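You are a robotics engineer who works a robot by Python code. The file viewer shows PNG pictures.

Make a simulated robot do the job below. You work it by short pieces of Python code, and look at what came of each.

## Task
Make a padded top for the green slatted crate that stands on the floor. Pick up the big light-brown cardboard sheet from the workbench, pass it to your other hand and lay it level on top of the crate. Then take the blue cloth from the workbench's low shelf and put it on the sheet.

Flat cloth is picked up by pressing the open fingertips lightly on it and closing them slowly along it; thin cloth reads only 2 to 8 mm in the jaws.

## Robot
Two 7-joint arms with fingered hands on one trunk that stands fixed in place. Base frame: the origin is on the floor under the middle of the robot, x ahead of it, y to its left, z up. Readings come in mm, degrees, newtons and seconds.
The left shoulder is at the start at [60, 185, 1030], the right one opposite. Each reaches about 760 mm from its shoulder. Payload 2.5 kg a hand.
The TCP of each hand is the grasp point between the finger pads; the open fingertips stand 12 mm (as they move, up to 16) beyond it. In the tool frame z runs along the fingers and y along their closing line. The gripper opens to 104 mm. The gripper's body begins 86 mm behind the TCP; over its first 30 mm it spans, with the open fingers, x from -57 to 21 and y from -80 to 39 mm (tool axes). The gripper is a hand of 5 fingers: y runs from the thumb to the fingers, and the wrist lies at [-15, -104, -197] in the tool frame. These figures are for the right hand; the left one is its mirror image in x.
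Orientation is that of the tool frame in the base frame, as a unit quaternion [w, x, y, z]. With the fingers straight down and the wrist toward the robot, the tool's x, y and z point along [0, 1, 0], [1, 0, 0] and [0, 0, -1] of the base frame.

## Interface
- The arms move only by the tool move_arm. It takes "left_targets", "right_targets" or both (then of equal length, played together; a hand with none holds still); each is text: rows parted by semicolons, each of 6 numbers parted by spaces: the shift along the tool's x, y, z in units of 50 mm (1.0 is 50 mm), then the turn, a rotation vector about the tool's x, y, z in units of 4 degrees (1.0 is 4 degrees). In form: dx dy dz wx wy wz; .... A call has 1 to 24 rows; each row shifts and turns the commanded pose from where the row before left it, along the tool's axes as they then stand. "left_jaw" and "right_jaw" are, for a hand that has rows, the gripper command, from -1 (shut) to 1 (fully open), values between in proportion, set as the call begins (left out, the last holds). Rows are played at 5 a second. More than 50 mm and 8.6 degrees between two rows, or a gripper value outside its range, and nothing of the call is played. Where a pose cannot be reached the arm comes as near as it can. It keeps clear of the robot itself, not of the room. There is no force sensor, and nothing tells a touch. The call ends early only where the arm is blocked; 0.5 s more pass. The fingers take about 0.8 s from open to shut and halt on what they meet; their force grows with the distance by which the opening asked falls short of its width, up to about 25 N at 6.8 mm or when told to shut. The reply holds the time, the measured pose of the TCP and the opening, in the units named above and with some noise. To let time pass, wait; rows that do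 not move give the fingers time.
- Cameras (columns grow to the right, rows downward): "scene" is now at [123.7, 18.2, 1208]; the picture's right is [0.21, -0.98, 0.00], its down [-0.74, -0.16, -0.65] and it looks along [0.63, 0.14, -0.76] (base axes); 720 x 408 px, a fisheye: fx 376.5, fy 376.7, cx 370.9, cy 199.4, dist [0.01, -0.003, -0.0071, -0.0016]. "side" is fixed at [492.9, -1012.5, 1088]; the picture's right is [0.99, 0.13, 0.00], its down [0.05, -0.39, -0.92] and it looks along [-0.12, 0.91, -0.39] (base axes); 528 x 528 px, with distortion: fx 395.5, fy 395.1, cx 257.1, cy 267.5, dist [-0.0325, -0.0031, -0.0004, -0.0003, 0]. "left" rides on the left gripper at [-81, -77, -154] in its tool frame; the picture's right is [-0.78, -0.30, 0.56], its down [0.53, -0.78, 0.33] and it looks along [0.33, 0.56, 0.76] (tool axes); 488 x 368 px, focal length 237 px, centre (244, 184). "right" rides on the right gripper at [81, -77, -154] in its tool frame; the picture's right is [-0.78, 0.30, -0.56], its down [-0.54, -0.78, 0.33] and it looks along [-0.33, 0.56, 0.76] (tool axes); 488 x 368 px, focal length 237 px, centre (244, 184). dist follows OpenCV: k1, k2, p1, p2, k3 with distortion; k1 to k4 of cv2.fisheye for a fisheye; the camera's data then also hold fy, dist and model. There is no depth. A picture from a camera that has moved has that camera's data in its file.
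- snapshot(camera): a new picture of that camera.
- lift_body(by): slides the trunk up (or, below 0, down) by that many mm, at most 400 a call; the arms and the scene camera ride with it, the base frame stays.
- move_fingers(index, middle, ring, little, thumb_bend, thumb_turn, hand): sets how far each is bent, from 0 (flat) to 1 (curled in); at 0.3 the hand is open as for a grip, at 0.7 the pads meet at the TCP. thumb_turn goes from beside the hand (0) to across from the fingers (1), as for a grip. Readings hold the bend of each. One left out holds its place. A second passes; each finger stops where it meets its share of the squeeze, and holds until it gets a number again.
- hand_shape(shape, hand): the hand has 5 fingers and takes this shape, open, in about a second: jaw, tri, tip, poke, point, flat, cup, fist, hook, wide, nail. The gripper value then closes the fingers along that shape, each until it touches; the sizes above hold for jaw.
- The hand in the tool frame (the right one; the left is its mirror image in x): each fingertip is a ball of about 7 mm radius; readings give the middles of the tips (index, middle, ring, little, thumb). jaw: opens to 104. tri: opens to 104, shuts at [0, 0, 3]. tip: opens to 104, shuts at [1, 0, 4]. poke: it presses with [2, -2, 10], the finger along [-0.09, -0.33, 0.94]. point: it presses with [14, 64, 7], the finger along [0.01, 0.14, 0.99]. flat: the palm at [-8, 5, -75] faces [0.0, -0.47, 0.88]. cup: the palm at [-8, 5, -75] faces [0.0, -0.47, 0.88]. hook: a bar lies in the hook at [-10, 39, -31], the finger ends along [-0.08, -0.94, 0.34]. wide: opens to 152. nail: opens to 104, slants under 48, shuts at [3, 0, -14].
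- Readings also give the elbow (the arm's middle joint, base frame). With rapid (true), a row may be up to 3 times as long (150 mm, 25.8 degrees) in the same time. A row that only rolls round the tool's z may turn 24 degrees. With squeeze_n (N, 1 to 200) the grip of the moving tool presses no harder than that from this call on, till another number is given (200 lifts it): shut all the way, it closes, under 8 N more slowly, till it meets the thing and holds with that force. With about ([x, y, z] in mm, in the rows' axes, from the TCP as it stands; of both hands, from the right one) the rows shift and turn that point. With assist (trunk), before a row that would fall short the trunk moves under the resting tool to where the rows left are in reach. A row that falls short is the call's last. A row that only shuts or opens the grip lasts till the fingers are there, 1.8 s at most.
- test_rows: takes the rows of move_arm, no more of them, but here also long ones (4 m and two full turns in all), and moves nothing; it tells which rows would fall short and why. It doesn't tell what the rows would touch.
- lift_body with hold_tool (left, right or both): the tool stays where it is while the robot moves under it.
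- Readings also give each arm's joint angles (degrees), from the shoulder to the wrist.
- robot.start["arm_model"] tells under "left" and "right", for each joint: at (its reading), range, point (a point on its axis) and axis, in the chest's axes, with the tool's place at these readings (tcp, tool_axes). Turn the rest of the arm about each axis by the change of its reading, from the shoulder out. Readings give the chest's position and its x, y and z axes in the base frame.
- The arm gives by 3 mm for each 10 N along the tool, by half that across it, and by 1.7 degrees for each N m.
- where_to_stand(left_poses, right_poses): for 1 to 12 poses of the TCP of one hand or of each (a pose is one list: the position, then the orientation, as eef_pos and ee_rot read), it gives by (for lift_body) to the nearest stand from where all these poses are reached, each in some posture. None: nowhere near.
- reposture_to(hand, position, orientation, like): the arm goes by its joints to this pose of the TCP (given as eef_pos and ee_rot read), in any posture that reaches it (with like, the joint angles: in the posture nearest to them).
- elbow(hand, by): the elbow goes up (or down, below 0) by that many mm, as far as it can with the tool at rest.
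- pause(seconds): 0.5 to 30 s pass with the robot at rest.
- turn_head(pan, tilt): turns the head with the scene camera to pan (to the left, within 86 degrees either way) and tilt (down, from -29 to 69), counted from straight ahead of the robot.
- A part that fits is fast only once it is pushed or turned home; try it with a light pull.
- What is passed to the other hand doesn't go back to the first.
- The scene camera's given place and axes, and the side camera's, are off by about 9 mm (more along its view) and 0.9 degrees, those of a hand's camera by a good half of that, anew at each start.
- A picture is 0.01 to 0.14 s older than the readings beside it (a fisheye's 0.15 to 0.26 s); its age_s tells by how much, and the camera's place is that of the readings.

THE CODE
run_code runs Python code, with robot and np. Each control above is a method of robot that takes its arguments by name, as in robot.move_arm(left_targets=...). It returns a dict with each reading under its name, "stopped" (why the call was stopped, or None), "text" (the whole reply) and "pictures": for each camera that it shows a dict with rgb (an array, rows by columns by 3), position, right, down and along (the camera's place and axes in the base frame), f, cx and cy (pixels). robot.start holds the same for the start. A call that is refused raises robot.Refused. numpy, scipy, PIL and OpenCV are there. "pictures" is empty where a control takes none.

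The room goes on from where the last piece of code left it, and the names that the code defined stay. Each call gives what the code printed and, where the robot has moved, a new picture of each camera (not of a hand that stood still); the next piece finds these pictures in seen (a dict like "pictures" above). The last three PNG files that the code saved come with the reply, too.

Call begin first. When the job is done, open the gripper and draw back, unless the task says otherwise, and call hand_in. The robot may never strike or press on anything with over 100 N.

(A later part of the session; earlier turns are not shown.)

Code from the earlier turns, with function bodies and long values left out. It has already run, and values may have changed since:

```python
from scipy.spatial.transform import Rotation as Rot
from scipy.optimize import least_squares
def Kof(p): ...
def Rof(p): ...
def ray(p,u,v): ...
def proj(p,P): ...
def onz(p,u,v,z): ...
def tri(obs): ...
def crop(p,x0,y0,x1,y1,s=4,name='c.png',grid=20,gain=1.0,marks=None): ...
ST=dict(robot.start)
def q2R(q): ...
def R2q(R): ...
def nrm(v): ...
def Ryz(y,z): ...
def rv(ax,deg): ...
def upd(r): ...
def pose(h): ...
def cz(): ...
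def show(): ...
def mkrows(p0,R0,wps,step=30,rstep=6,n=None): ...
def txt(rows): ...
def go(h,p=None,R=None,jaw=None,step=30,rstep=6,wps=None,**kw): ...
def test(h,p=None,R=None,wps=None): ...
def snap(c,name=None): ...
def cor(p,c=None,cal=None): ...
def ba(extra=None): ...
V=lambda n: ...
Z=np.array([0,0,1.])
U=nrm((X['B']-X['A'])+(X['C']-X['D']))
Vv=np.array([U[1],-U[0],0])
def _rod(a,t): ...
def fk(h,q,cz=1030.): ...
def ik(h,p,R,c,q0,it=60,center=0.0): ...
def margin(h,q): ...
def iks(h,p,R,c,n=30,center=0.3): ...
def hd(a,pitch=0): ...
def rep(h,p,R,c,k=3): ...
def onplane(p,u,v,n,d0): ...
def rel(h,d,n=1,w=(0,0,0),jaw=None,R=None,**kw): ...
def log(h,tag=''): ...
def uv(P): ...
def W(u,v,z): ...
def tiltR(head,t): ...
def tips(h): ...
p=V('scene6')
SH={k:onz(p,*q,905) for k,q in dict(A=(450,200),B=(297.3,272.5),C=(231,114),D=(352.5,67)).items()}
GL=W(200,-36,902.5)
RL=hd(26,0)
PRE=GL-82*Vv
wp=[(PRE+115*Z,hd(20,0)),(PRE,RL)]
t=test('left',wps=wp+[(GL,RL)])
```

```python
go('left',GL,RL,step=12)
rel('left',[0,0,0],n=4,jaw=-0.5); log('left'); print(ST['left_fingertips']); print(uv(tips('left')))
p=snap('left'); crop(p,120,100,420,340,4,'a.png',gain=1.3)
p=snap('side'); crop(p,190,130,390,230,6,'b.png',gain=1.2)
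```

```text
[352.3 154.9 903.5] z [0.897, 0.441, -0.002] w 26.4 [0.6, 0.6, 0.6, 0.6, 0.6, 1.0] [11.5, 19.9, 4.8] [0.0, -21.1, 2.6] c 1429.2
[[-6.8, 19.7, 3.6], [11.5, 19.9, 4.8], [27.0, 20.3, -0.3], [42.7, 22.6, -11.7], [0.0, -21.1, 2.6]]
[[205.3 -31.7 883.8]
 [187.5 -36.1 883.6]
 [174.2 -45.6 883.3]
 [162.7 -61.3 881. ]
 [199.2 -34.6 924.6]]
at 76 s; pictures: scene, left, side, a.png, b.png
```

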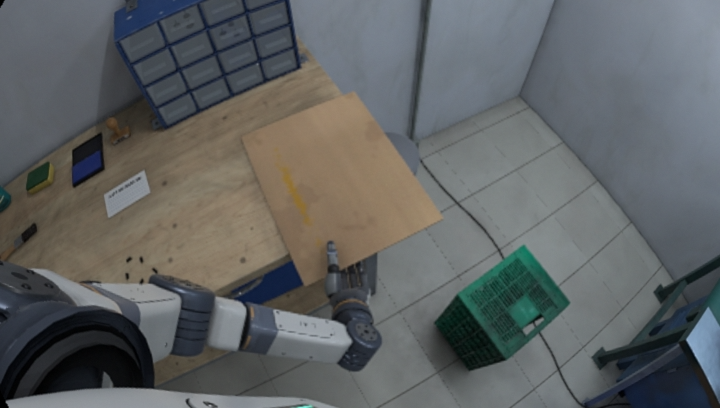

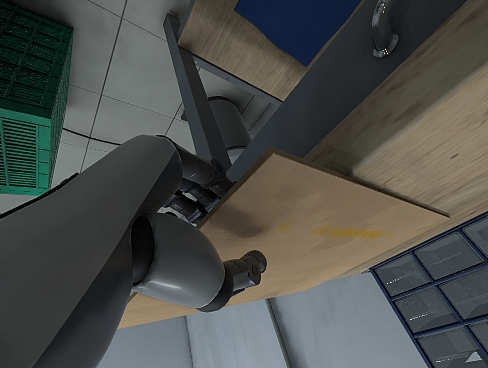

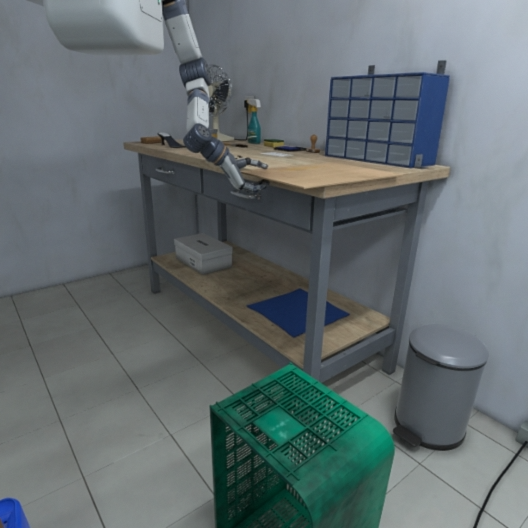

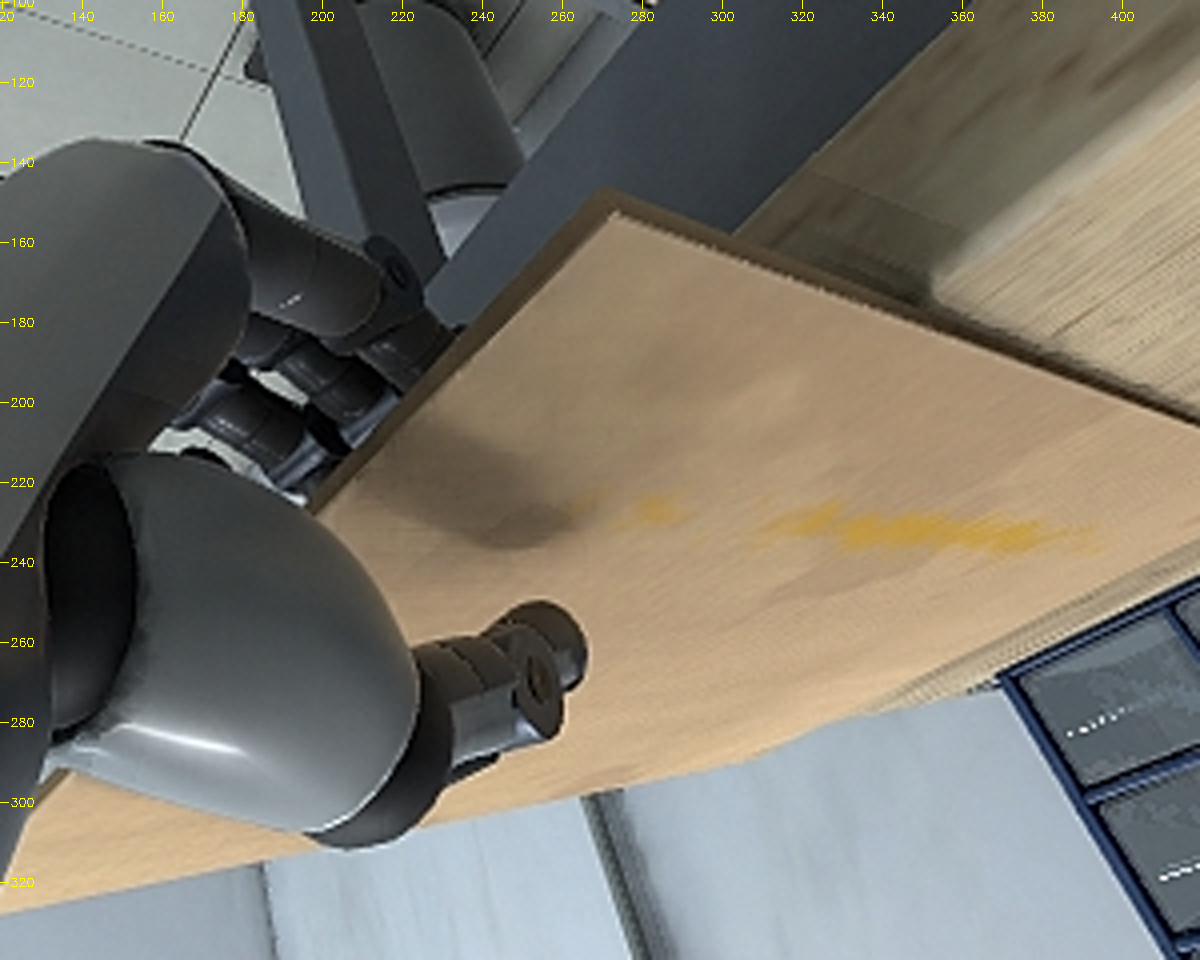

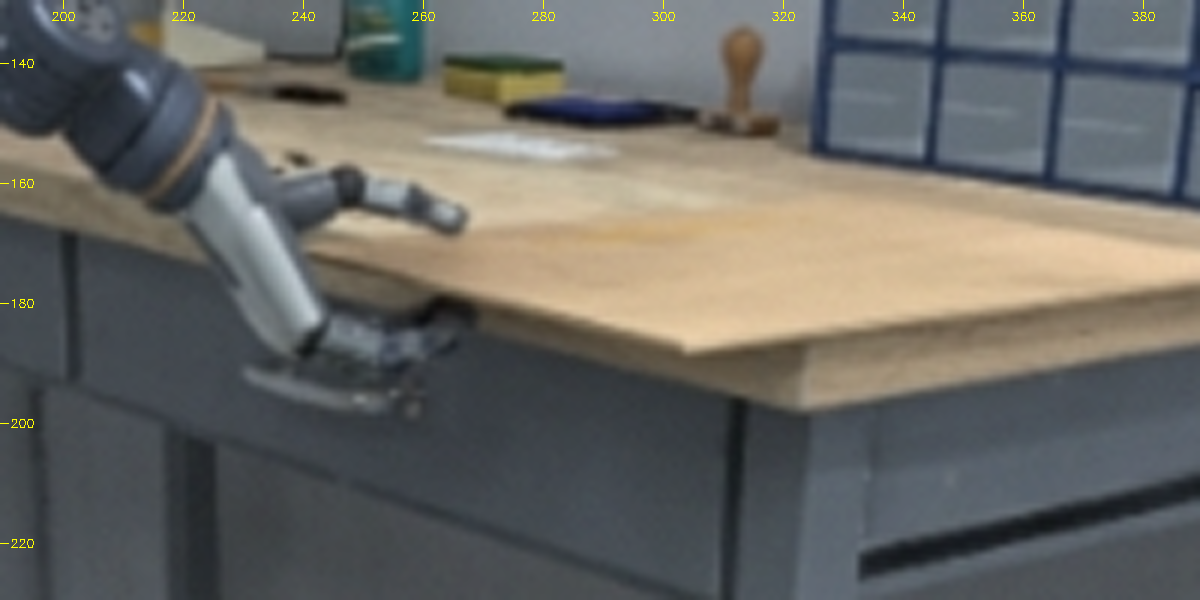

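```python
rel('left',[0,0,0],n=6,jaw=-1); log('left'); print(ST['left_fingertips'])
g0=snap('left','grip0')
rel('left',Z*25,n=6,R=RL); log('left'); print(ST['left_fingertips'])
p=snap('left'); crop(p,120,100,488,368,3,'a.png',gain=1.3)
p=snap('side'); crop(p,190,110,440,230,5,'b.png',gain=1.2)
```

```text
[352.3 155.1 903.7] z [0.896, 0.444, -0.001] w 0.3 [0.71, 0.71, 0.71, 0.71, 0.68, 1.0] [11.7, 4.1, 4.2] [-0.9, -9.8, 2.1] c 1429.2
[[-4.6, 3.6, 3.8], [11.7, 4.1, 4.2], [28.2, 4.7, -0.7], [43.6, 2.8, -12.5], [-0.9, -9.8, 2.1]]
 [353.  156.  927.5] z [0.898, 0.44, -0.004] w 0.3 [0.7, 0.71, 0.71, 0.72, 0.68, 1.0] [11.3, 3.8, 2.4] [-0.4, -8.6, 1.9] c 1429.2
[[-5.8, 5.0, 4.5], [11.3, 3.8, 2.4], [26.2, 2.0, 0.4], [42.9, 1.7, -12.2], [-0.4, -8.6, 1.9]]
at 80 s; pictures: scene, left, side, a.png, b.png
```

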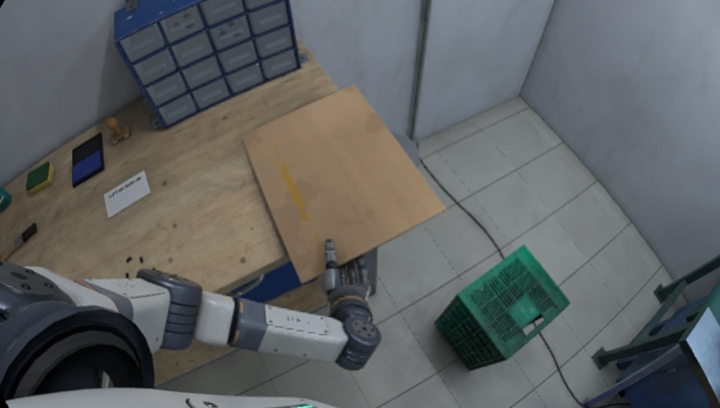

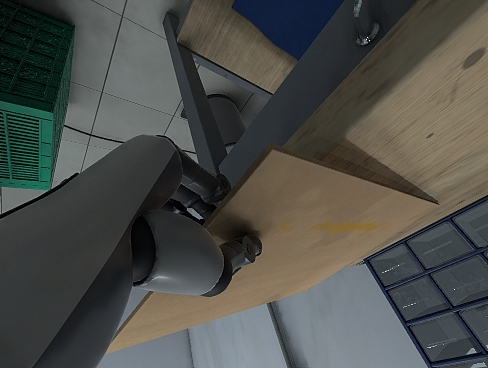

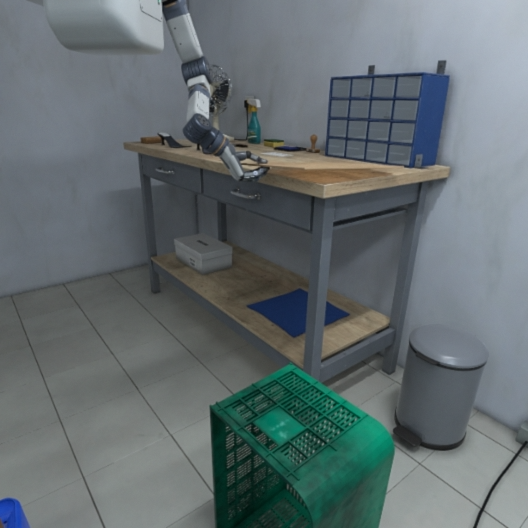

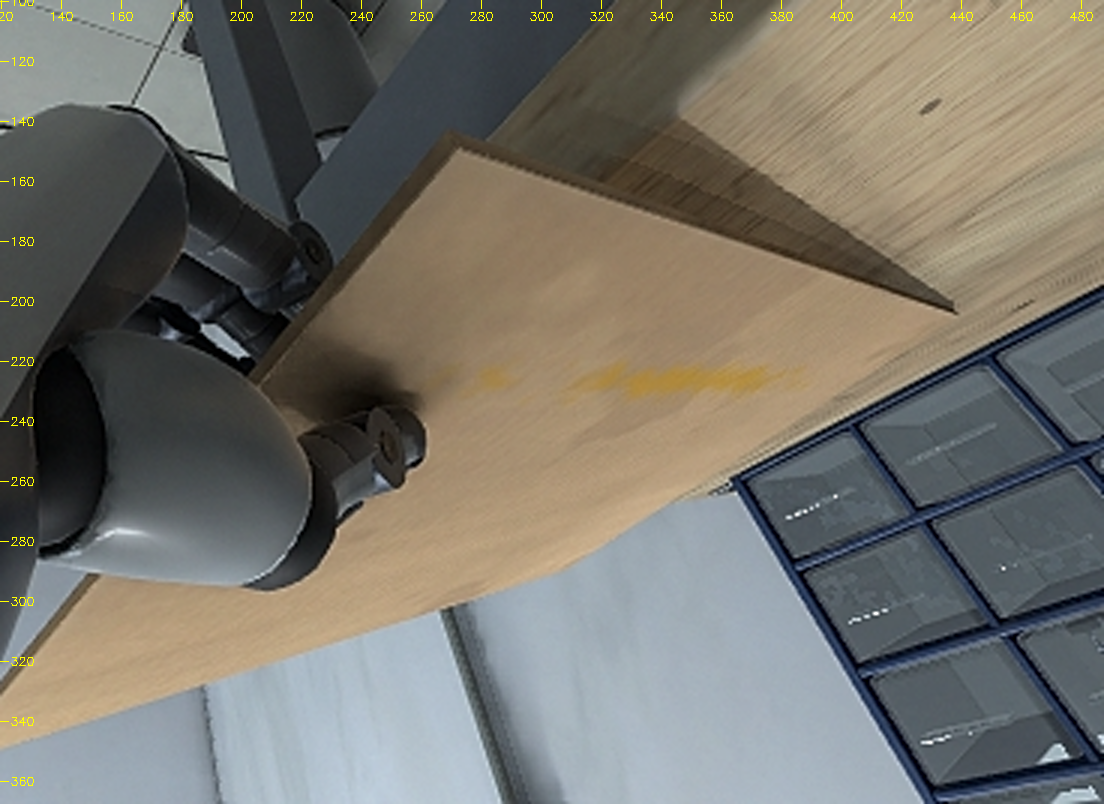

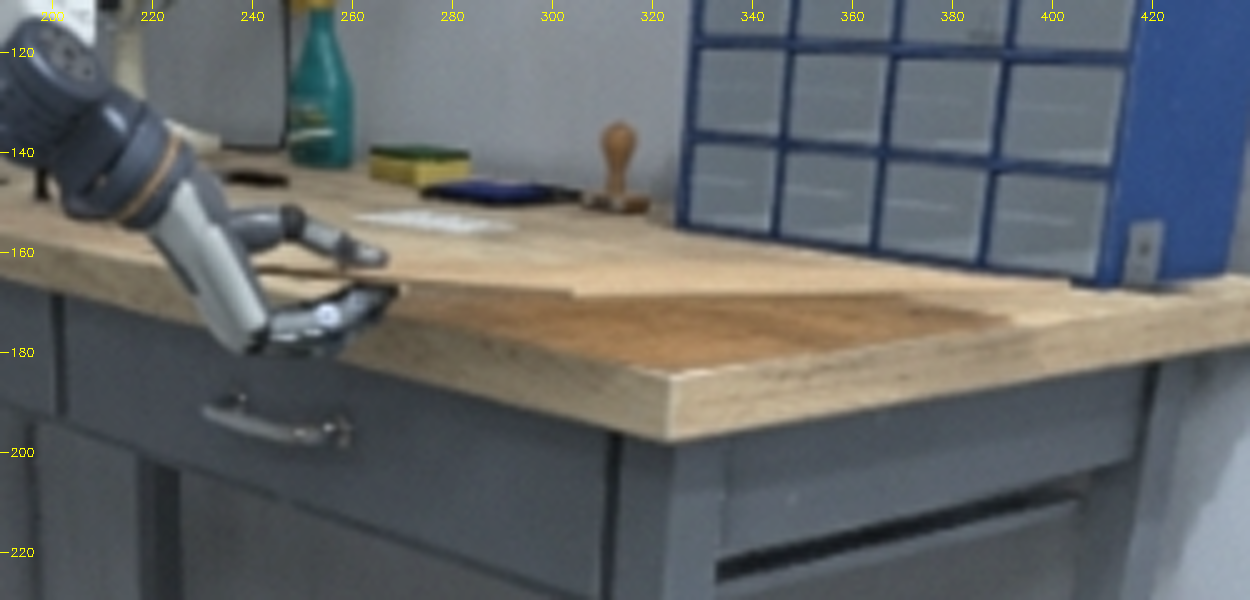

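```python
rel('left',Z*45,n=9,R=RL); log('left'); print(ST['left_fingertips'])
p=snap('left'); crop(p,120,100,488,368,3,'a.png',gain=1.3)
p=snap('side'); crop(p,190,110,440,230,5,'b.png',gain=1.2)
```

```text
[353.5 157.6 972.5] z [0.898, 0.44, -0.006] w 0.3 [0.7, 0.71, 0.71, 0.72, 0.68, 1.0] [11.6, 4.5, 4.0] [-0.4, -8.6, 1.9] c 1429.2
[[-5.3, 5.2, 3.4], [11.6, 4.5, 4.0], [27.7, 1.6, 0.2], [41.3, 1.0, -13.0], [-0.4, -8.6, 1.9]]
at 82 s; pictures: scene, left, side, a.png, b.png
```

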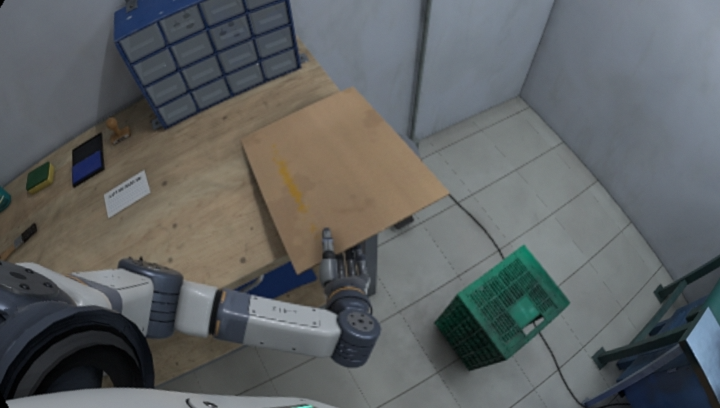

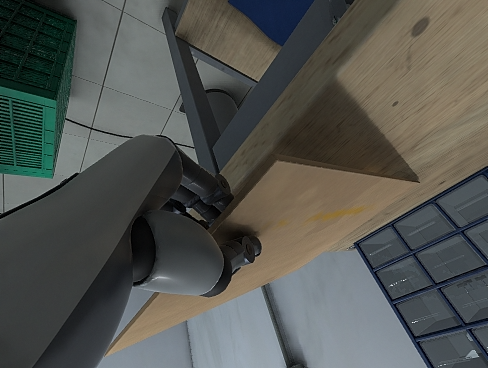

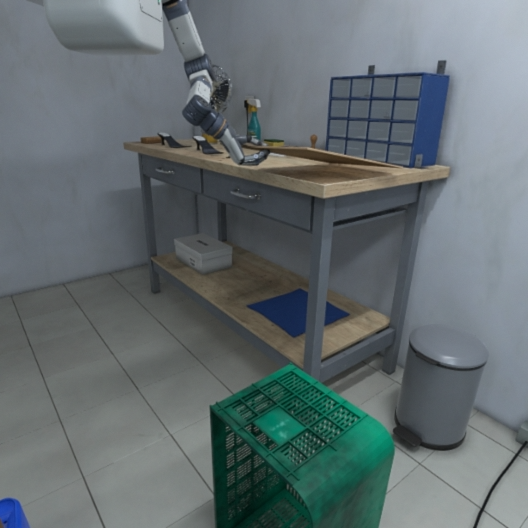

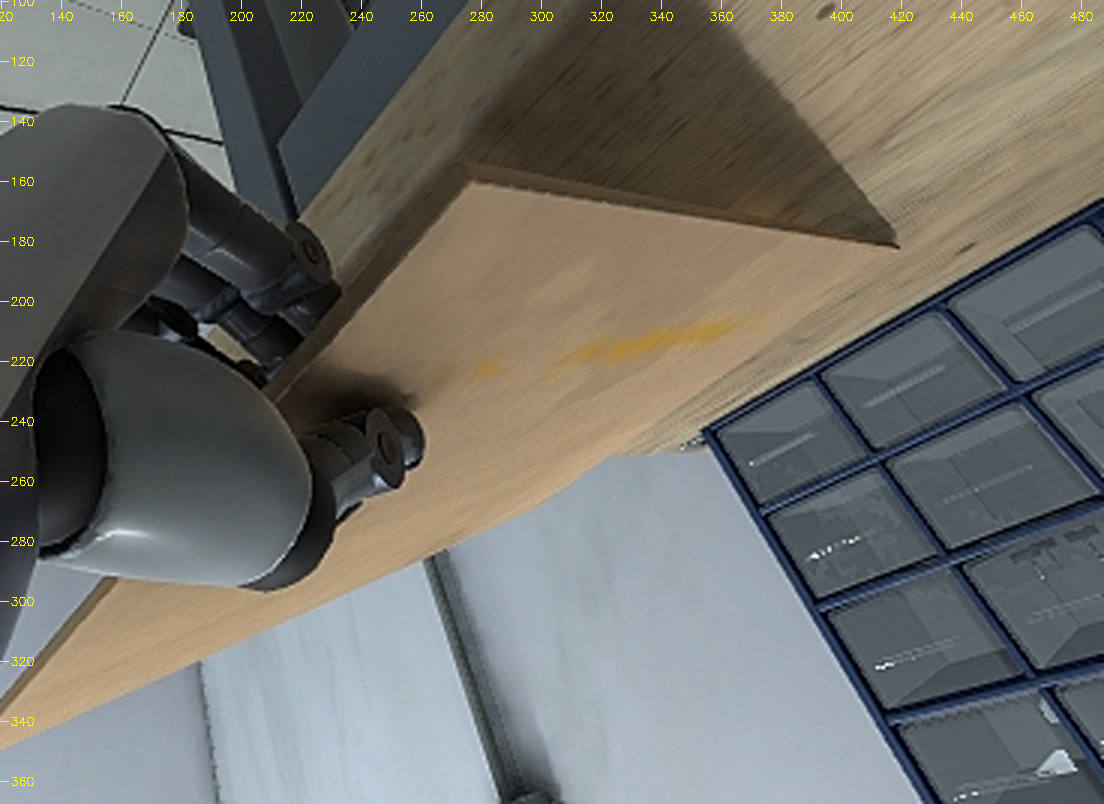

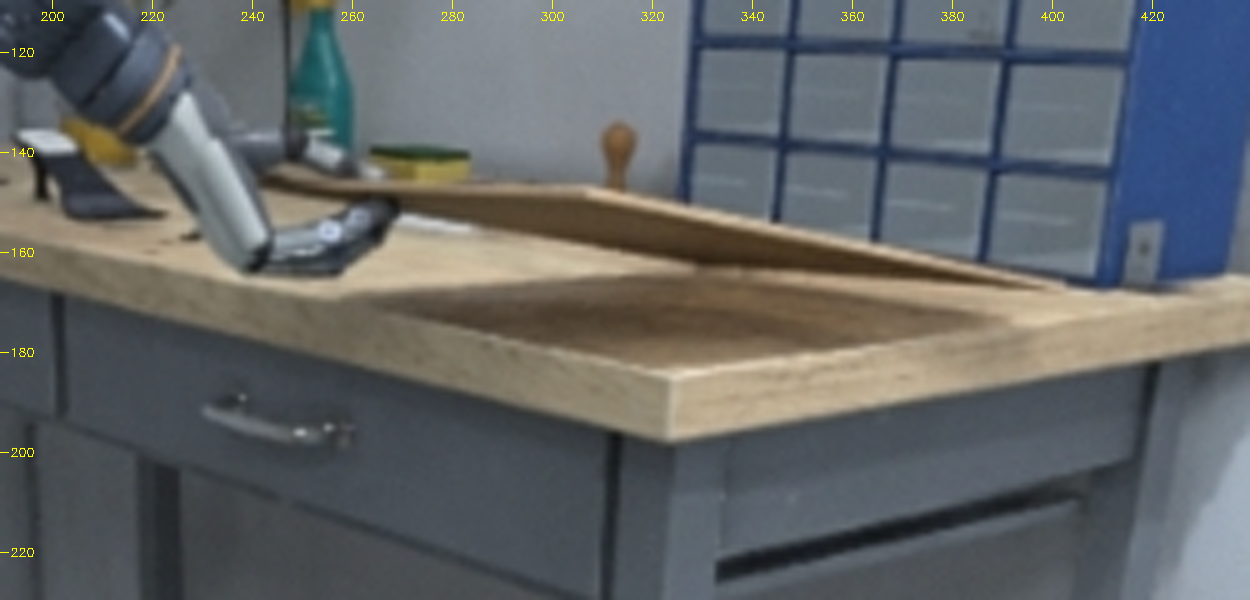

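```python
rel('left',[0,0,0],n=8,w=-U*10); log('left'); print(ST['left_fingertips'])
p=snap('left'); crop(p,120,100,488,368,3,'a.png',gain=1.3)
p=snap('side'); crop(p,190,100,440,220,5,'b.png',gain=1.2)
```

```text
[353.1 157.3 972.8] z [0.887, 0.431, 0.162] w 0.3 [0.7, 0.71, 0.71, 0.72, 0.67, 1.0] [11.6, 4.5, 4.0] [-0.4, -8.6, 1.9] c 1429.2
[[-5.3, 5.2, 3.4], [11.6, 4.5, 4.0], [27.7, 1.6, 0.2], [41.3, 1.0, -13.0], [-0.4, -8.6, 1.9]]
at 84 s; pictures: scene, left, side, a.png, b.png
```

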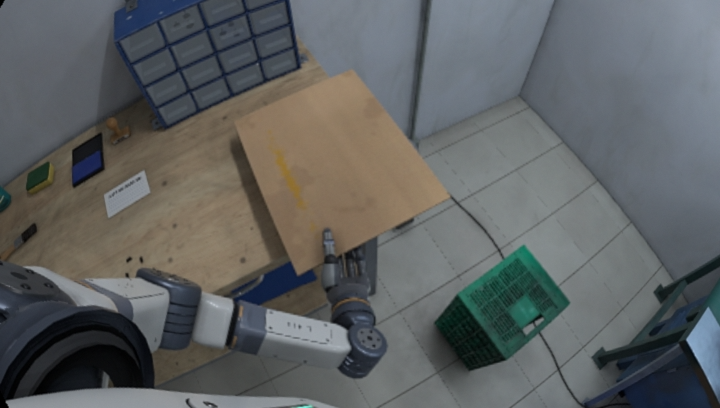

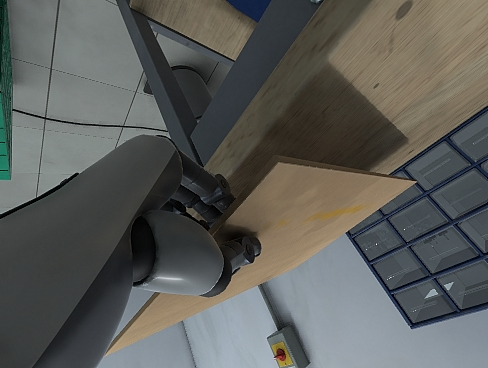

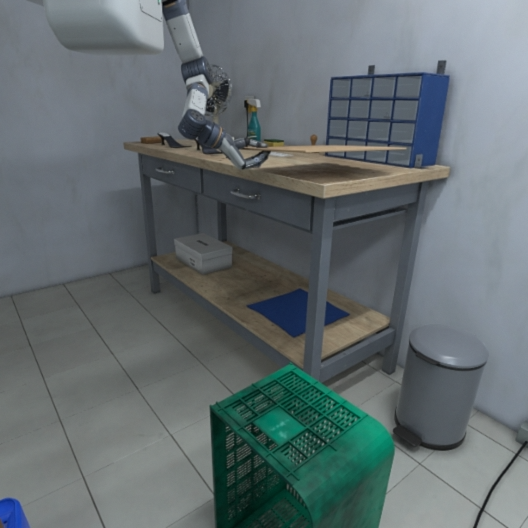

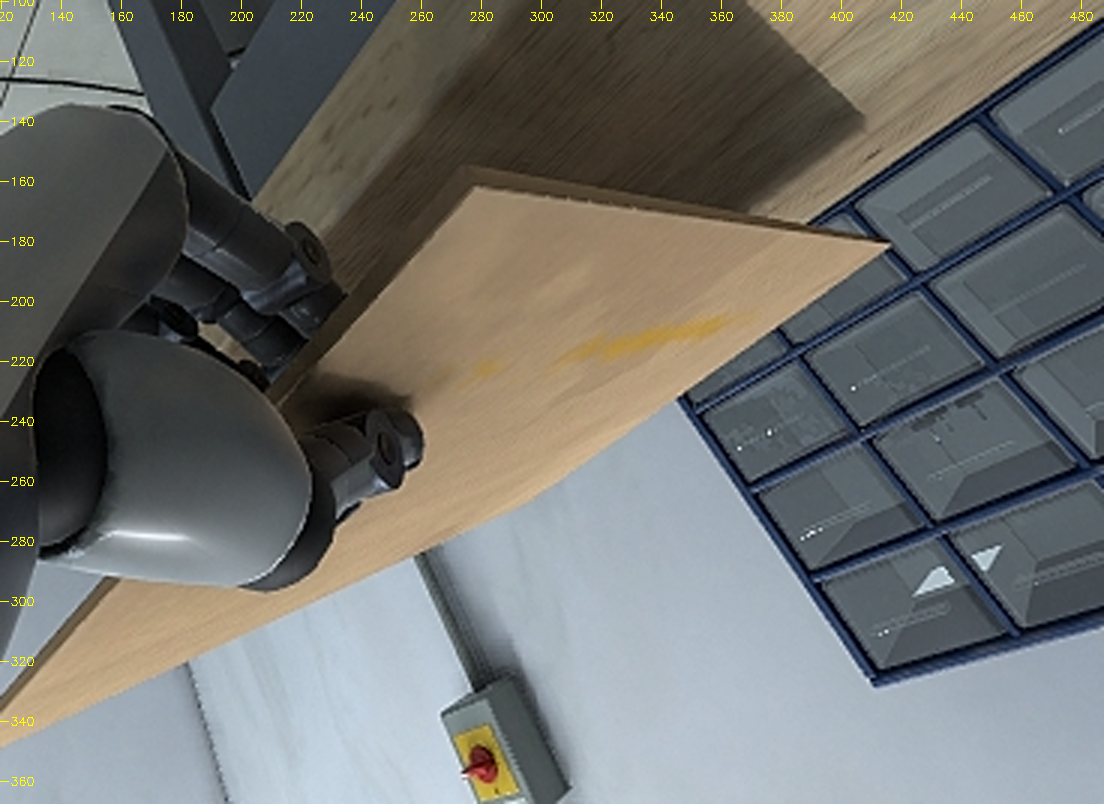

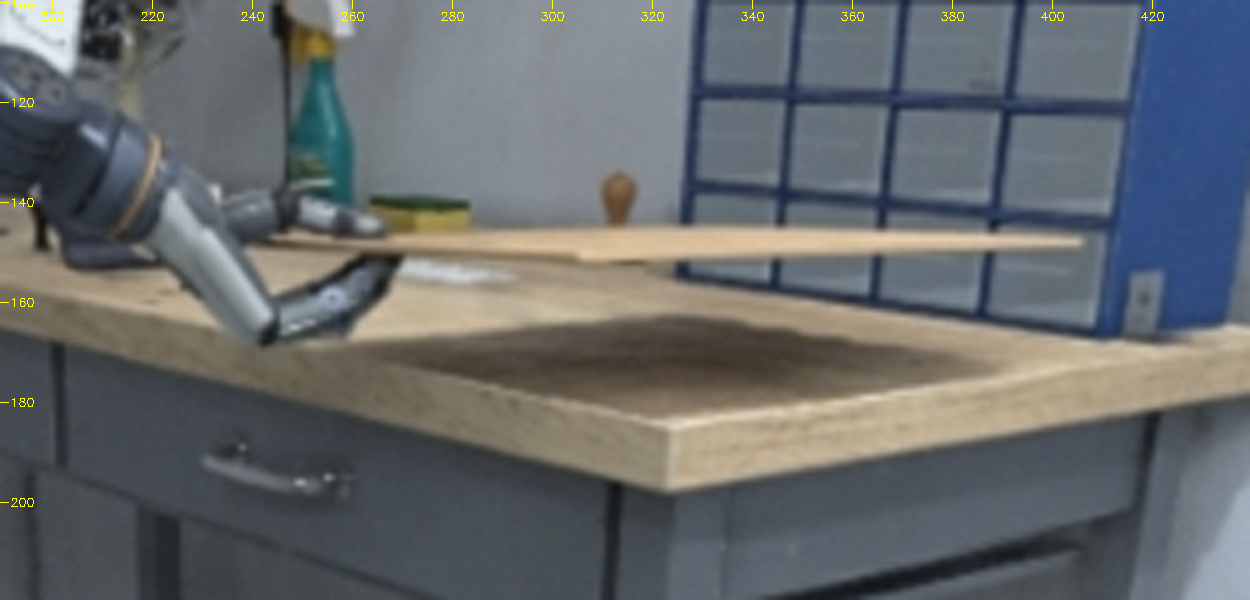

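```python
rel('left',Z*50,n=8); log('left')
ps=cor(snap('scene'),'scene'); pl=cor(snap('left'),'left'); pd=cor(snap('side'),'side')
SL=dict(A=[0,-149.5,0],B=[0,149.5,0],C=[398,149.5,0],D=[398,-149.5,0])  # sheet frame: x along the long side, y to the left
def fitsheet(obs,p0,R0):
    def f(x):
        R=Rot.from_rotvec(x[3:]).as_matrix()@R0; r=[]
        for p,o in obs:
            for k,q in o.items(): r+=list(proj(p,p0+x[:3]+R@np.array(SL[k],float))[0]-q)
        return np.array(r)
    s=least_squares(f,np.zeros(6),x_scale=[1,1,1,.005,.005,.005]); print('res',s.fun.round(1))
    return p0+s.x[:3],Rot.from_rotvec(s.x[3:]).as_matrix()@R0
crop(ps,200,30,500,300,4,'a.png'); crop(pd,200,90,440,180,5,'b.png'); crop(pl,220,120,460,240,5,'c.png',gain=1.2)
```

```text
[ 352.2  155.8 1022.1] z [0.887, 0.431, 0.162] w 0.3 [0.7, 0.71, 0.71, 0.72, 0.68, 1.0] [11.6, 4.5, 4.0] [-0.3, -8.6, 2.4] c 1429.5
at 86 s; pictures: scene, left, side, a.png, b.png, c.png
```

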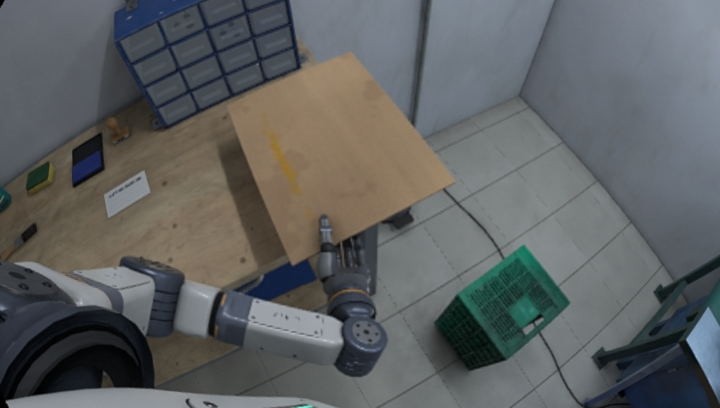

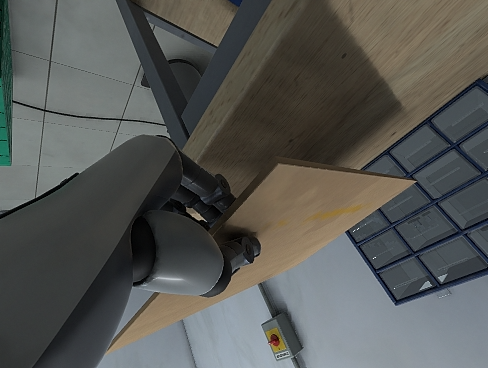

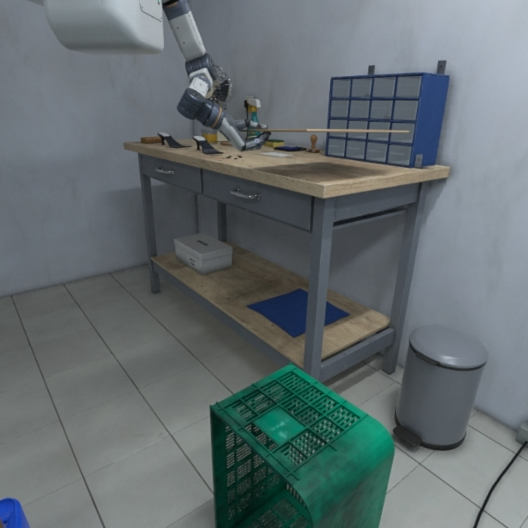

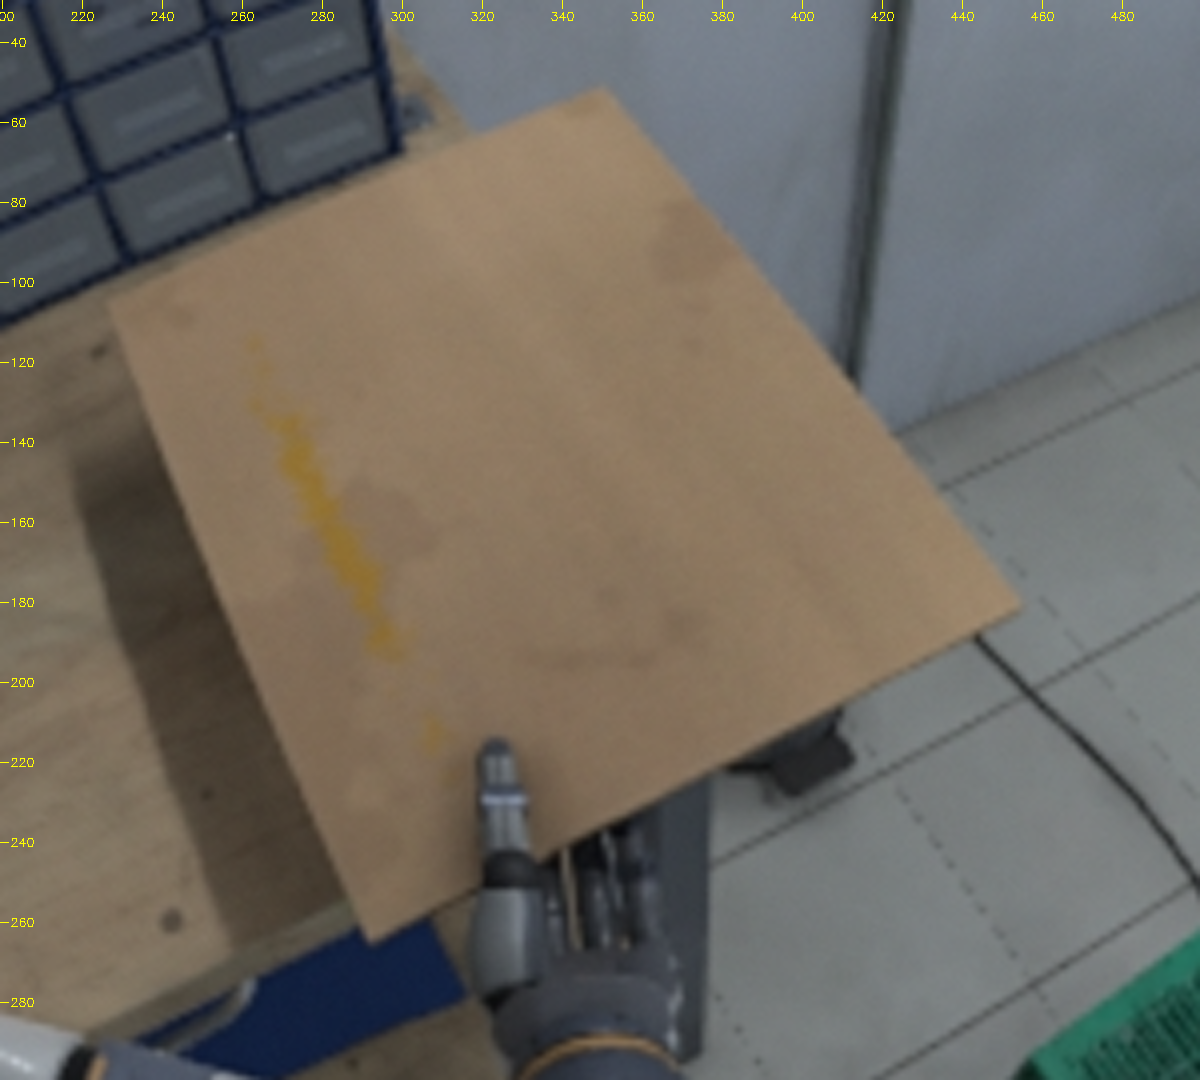

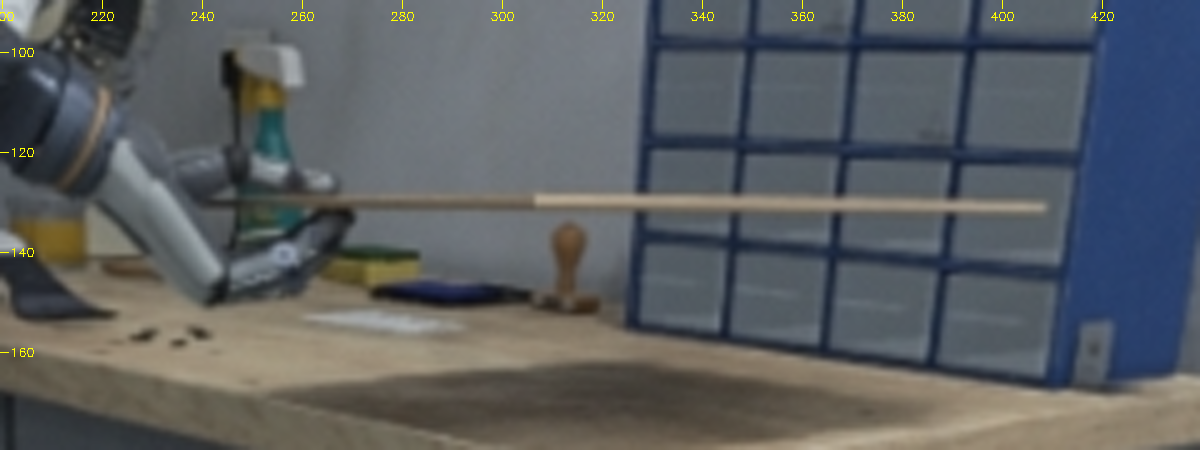

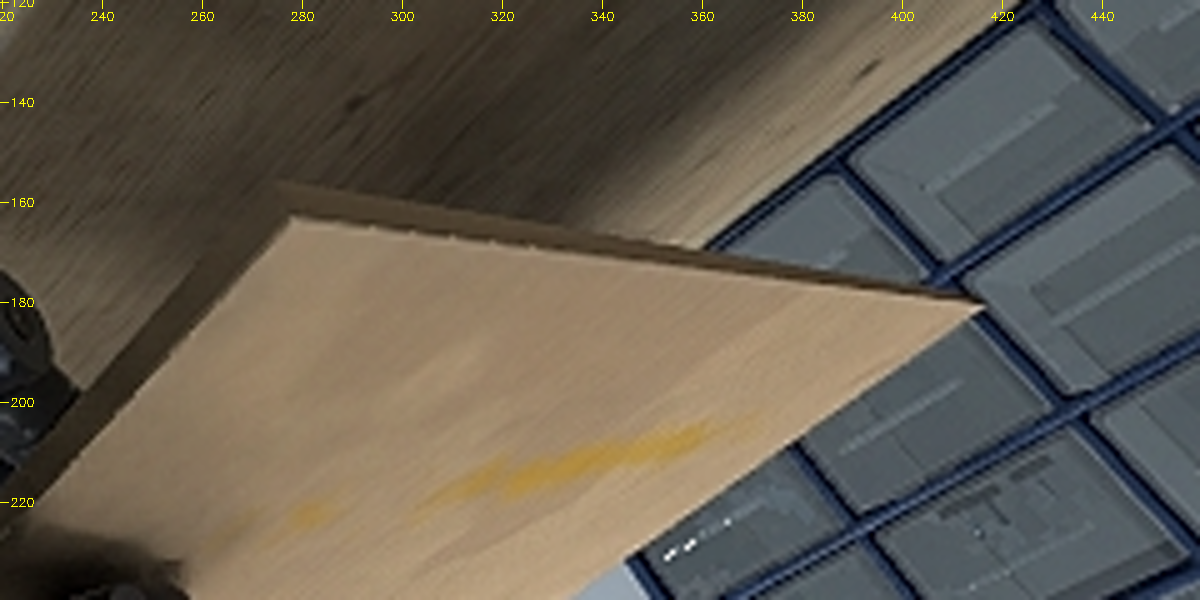

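```python
def px(x0,y0,s,**k): return {a:(x0+b[0]/s-.5,y0+b[1]/s-.5) for a,b in k.items()}
Rs0=np.c_[Vv,U,Z]
So,SR=fitsheet([(ps,px(200,30,4,A=(1022,605),B=(369,943),C=(108,305),D=(603,86))),(pd,px(200,90,5,A=(535,196),D=(1046,204))),(pl,px(220,120,5,B=(292,217),C=(985,306)))],W(125,-78,1025),Rs0)
print(So,uv(So),np.round(SR,3).tolist())
pL,RLc=pose('left'); print('left TCP in sheet',SR.T@(pL-So)); print('tool axes in sheet',np.round(SR.T@RLc,3).tolist())
print('sheet in tool',RLc.T@(So-pL))
GR=So+SR@np.array([36,-80,-2.5]); RR=SR@rv([0,1,0],-9)@hd(12,0)
print(GR,uv(GR),np.round(RR,2).tolist())
for c in(1430,1350):
    rep('right',GR,RR,c,3); rep('right',GR-90*SR[:,0],RR,c,2)
```

```text
res [ 0.3 -0.1 -0.1 -0.4  0.3 -0.1  0.7 -0.3  0.3  0.2 -1.2  0.   0.  -0.1  0.3 -0.3]
[ 375.    74.9 1033.8] [ 126.4  -76.1 1033.8] [[0.73, -0.683, -0.03], [0.683, 0.727, 0.07], [-0.026, -0.072, 0.997]]
left TCP in sheet [38.9 75.3 -5.3]
tool axes in sheet [[-0.286, 0.195, 0.938], [-0.95, 0.071, -0.304], [-0.126, -0.978, 0.165]]
sheet in tool [ 82.  -18.1 -12.8]
[ 456.    41.1 1036.2] [  46.   -41.  1036.2] [[0.82, 0.14, 0.56], [-0.57, 0.04, 0.82], [0.1, -0.99, 0.11]]
    right 1430 [46, 32, -99, 87, -39, -15, -89] m48 elb [ 229. -313. 1261.] wr [ 318. -116. 1116.]
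    right 1430 [3, 13, -30, 87, -127, 32, -54] m36 elb [  92. -235. 1166.] wr [ 318. -117. 1116.]
    right 1430 [33, 32, -81, 87, -4, -11, -136] m36 elb [ 193. -313. 1232.] wr [ 318. -116. 1116.]
    right 1430 [-6, 33, -36, 101, -121, 21, -48] m43 elb [  51. -323. 1198.] wr [ 253. -178. 1118.]
    right 1430 [-9, 29, -30, 101, 61, -26, 125] m43 elb [  38. -307. 1190.] wr [ 253. -178. 1118.]
    right 1350 [57, 39, -102, 105, -10, -23, -111] m39 elb [ 244. -340. 1227.] wr [ 318. -116. 1116.]
    right 1350 [0, 7, -21, 105, 40, -51, 135] m30 elb [  78. -213. 1081.] wr [ 318. -116. 1116.]
    right 1350 [16, 30, -48, 105, -144, 33, -12] m20 elb [ 139. -306. 1121.] wr [ 319. -117. 1116.]
    right 1350 [-10, 33, -26, 119, -133, 37, -33] m25 elb [  37. -324. 1119.] wr [ 253. -178. 1118.]
    right 1350 [64, 53, -119, 119, -37, -27, -87] m25 elb [ 214. -391. 1264.] wr [ 253. -178. 1118.]
at 86 s; pictures: none, as the robot has not moved
```

```python
go('right',[470,-350,1330])
r=upd(robot.reposture_to(hand='right',position=[430,-300,1120],orientation=R2q(hd(30,5)),like=[15,55,-55,105,10,-40,-130])); show()
PRE=GR-95*SR[:,0]
print(test('right',wps=[(PRE+np.array([0,-90,0]),RR),(PRE,RR),(GR,RR)]))
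```

```text
left [ 352.   155.7 1021.8] y [0.12, 0.12, -0.99] z [0.89, 0.43, 0.16] w 0.3 q [18.1, 25.9, -89.5, 97.2, -37.5, -99.7, -67.3] elb [138.2, 286.1, 1188.0]
right [ 430.  -298.7 1119.3] y [0.07, 0.05, -1.0] z [0.86, 0.5, 0.09] w 103.8 q [-31.3, 76.4, -8.8, 105.2, -11.7, 8.3, -109.4] elb [41.3, -448.8, 1364.7]
chest [0.4, 0.7, 1427.7] t 93.1 stopped None
every row is in reach
right fingertips at the last pose, as now bent (base frame): [[472.0, 41.0, 980.0], [459.0, 51.0, 977.0], [442.0, 58.0, 975.0], [419.0, 50.0, 973.0], [449.0, 39.0, 1095.0]]
at 93 s; pictures: scene, right, side
```

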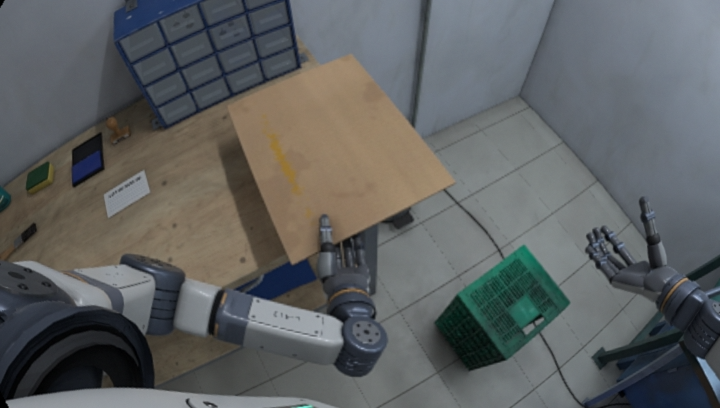

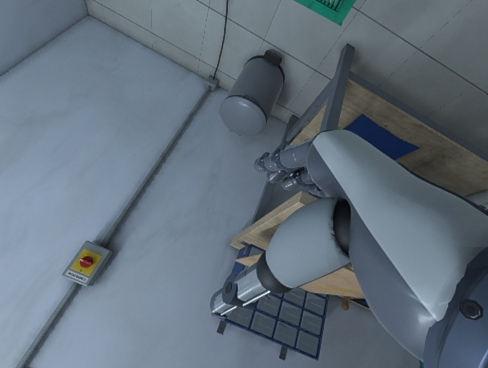

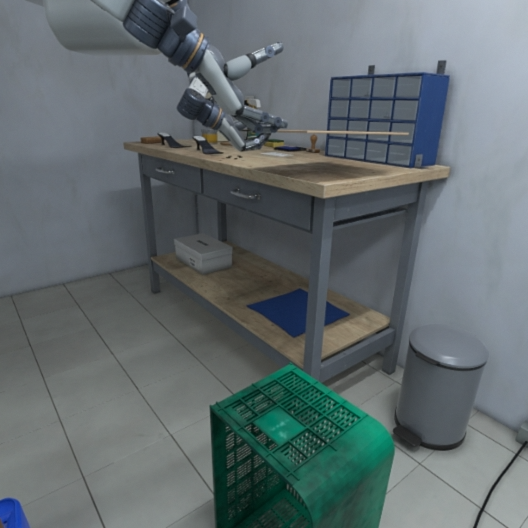

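```python
go('right',wps=[(PRE+np.array([0,-90,0]),RR),(PRE,RR)],step=30); show()
ps=cor(snap('scene'),'scene'); pr=cor(snap('right'),'right'); pd=cor(snap('side'),'side')
mk=[So+SR@np.array(SL[k],float) for k in 'ABCD']
crop(ps,200,30,500,330,3.5,'a.png',marks=mk); crop(pd,200,90,440,180,5,'b.png',marks=mk); crop(pr,0,60,400,368,3,'c.png',gain=1.2,marks=mk)
```

```text
left [ 352.1  155.7 1021.8] y [0.12, 0.11, -0.99] z [0.89, 0.43, 0.16] w 0.3 q [18.1, 25.9, -89.5, 97.2, -37.5, -99.7, -67.3] elb [138.2, 286.1, 1188.0]
right [ 386.9  -25.8 1039.2] y [0.15, 0.04, -0.99] z [0.56, 0.82, 0.12] w 103.8 q [21.9, 48.9, -77.8, 102.5, -35.8, -10.3, -110.2] elb [134.9, -376.2, 1251.5]
chest [0.5, 0.6, 1427.7] t 95.6 stopped None
at 96 s; pictures: scene, right, side, a.png, b.png, c.png
```

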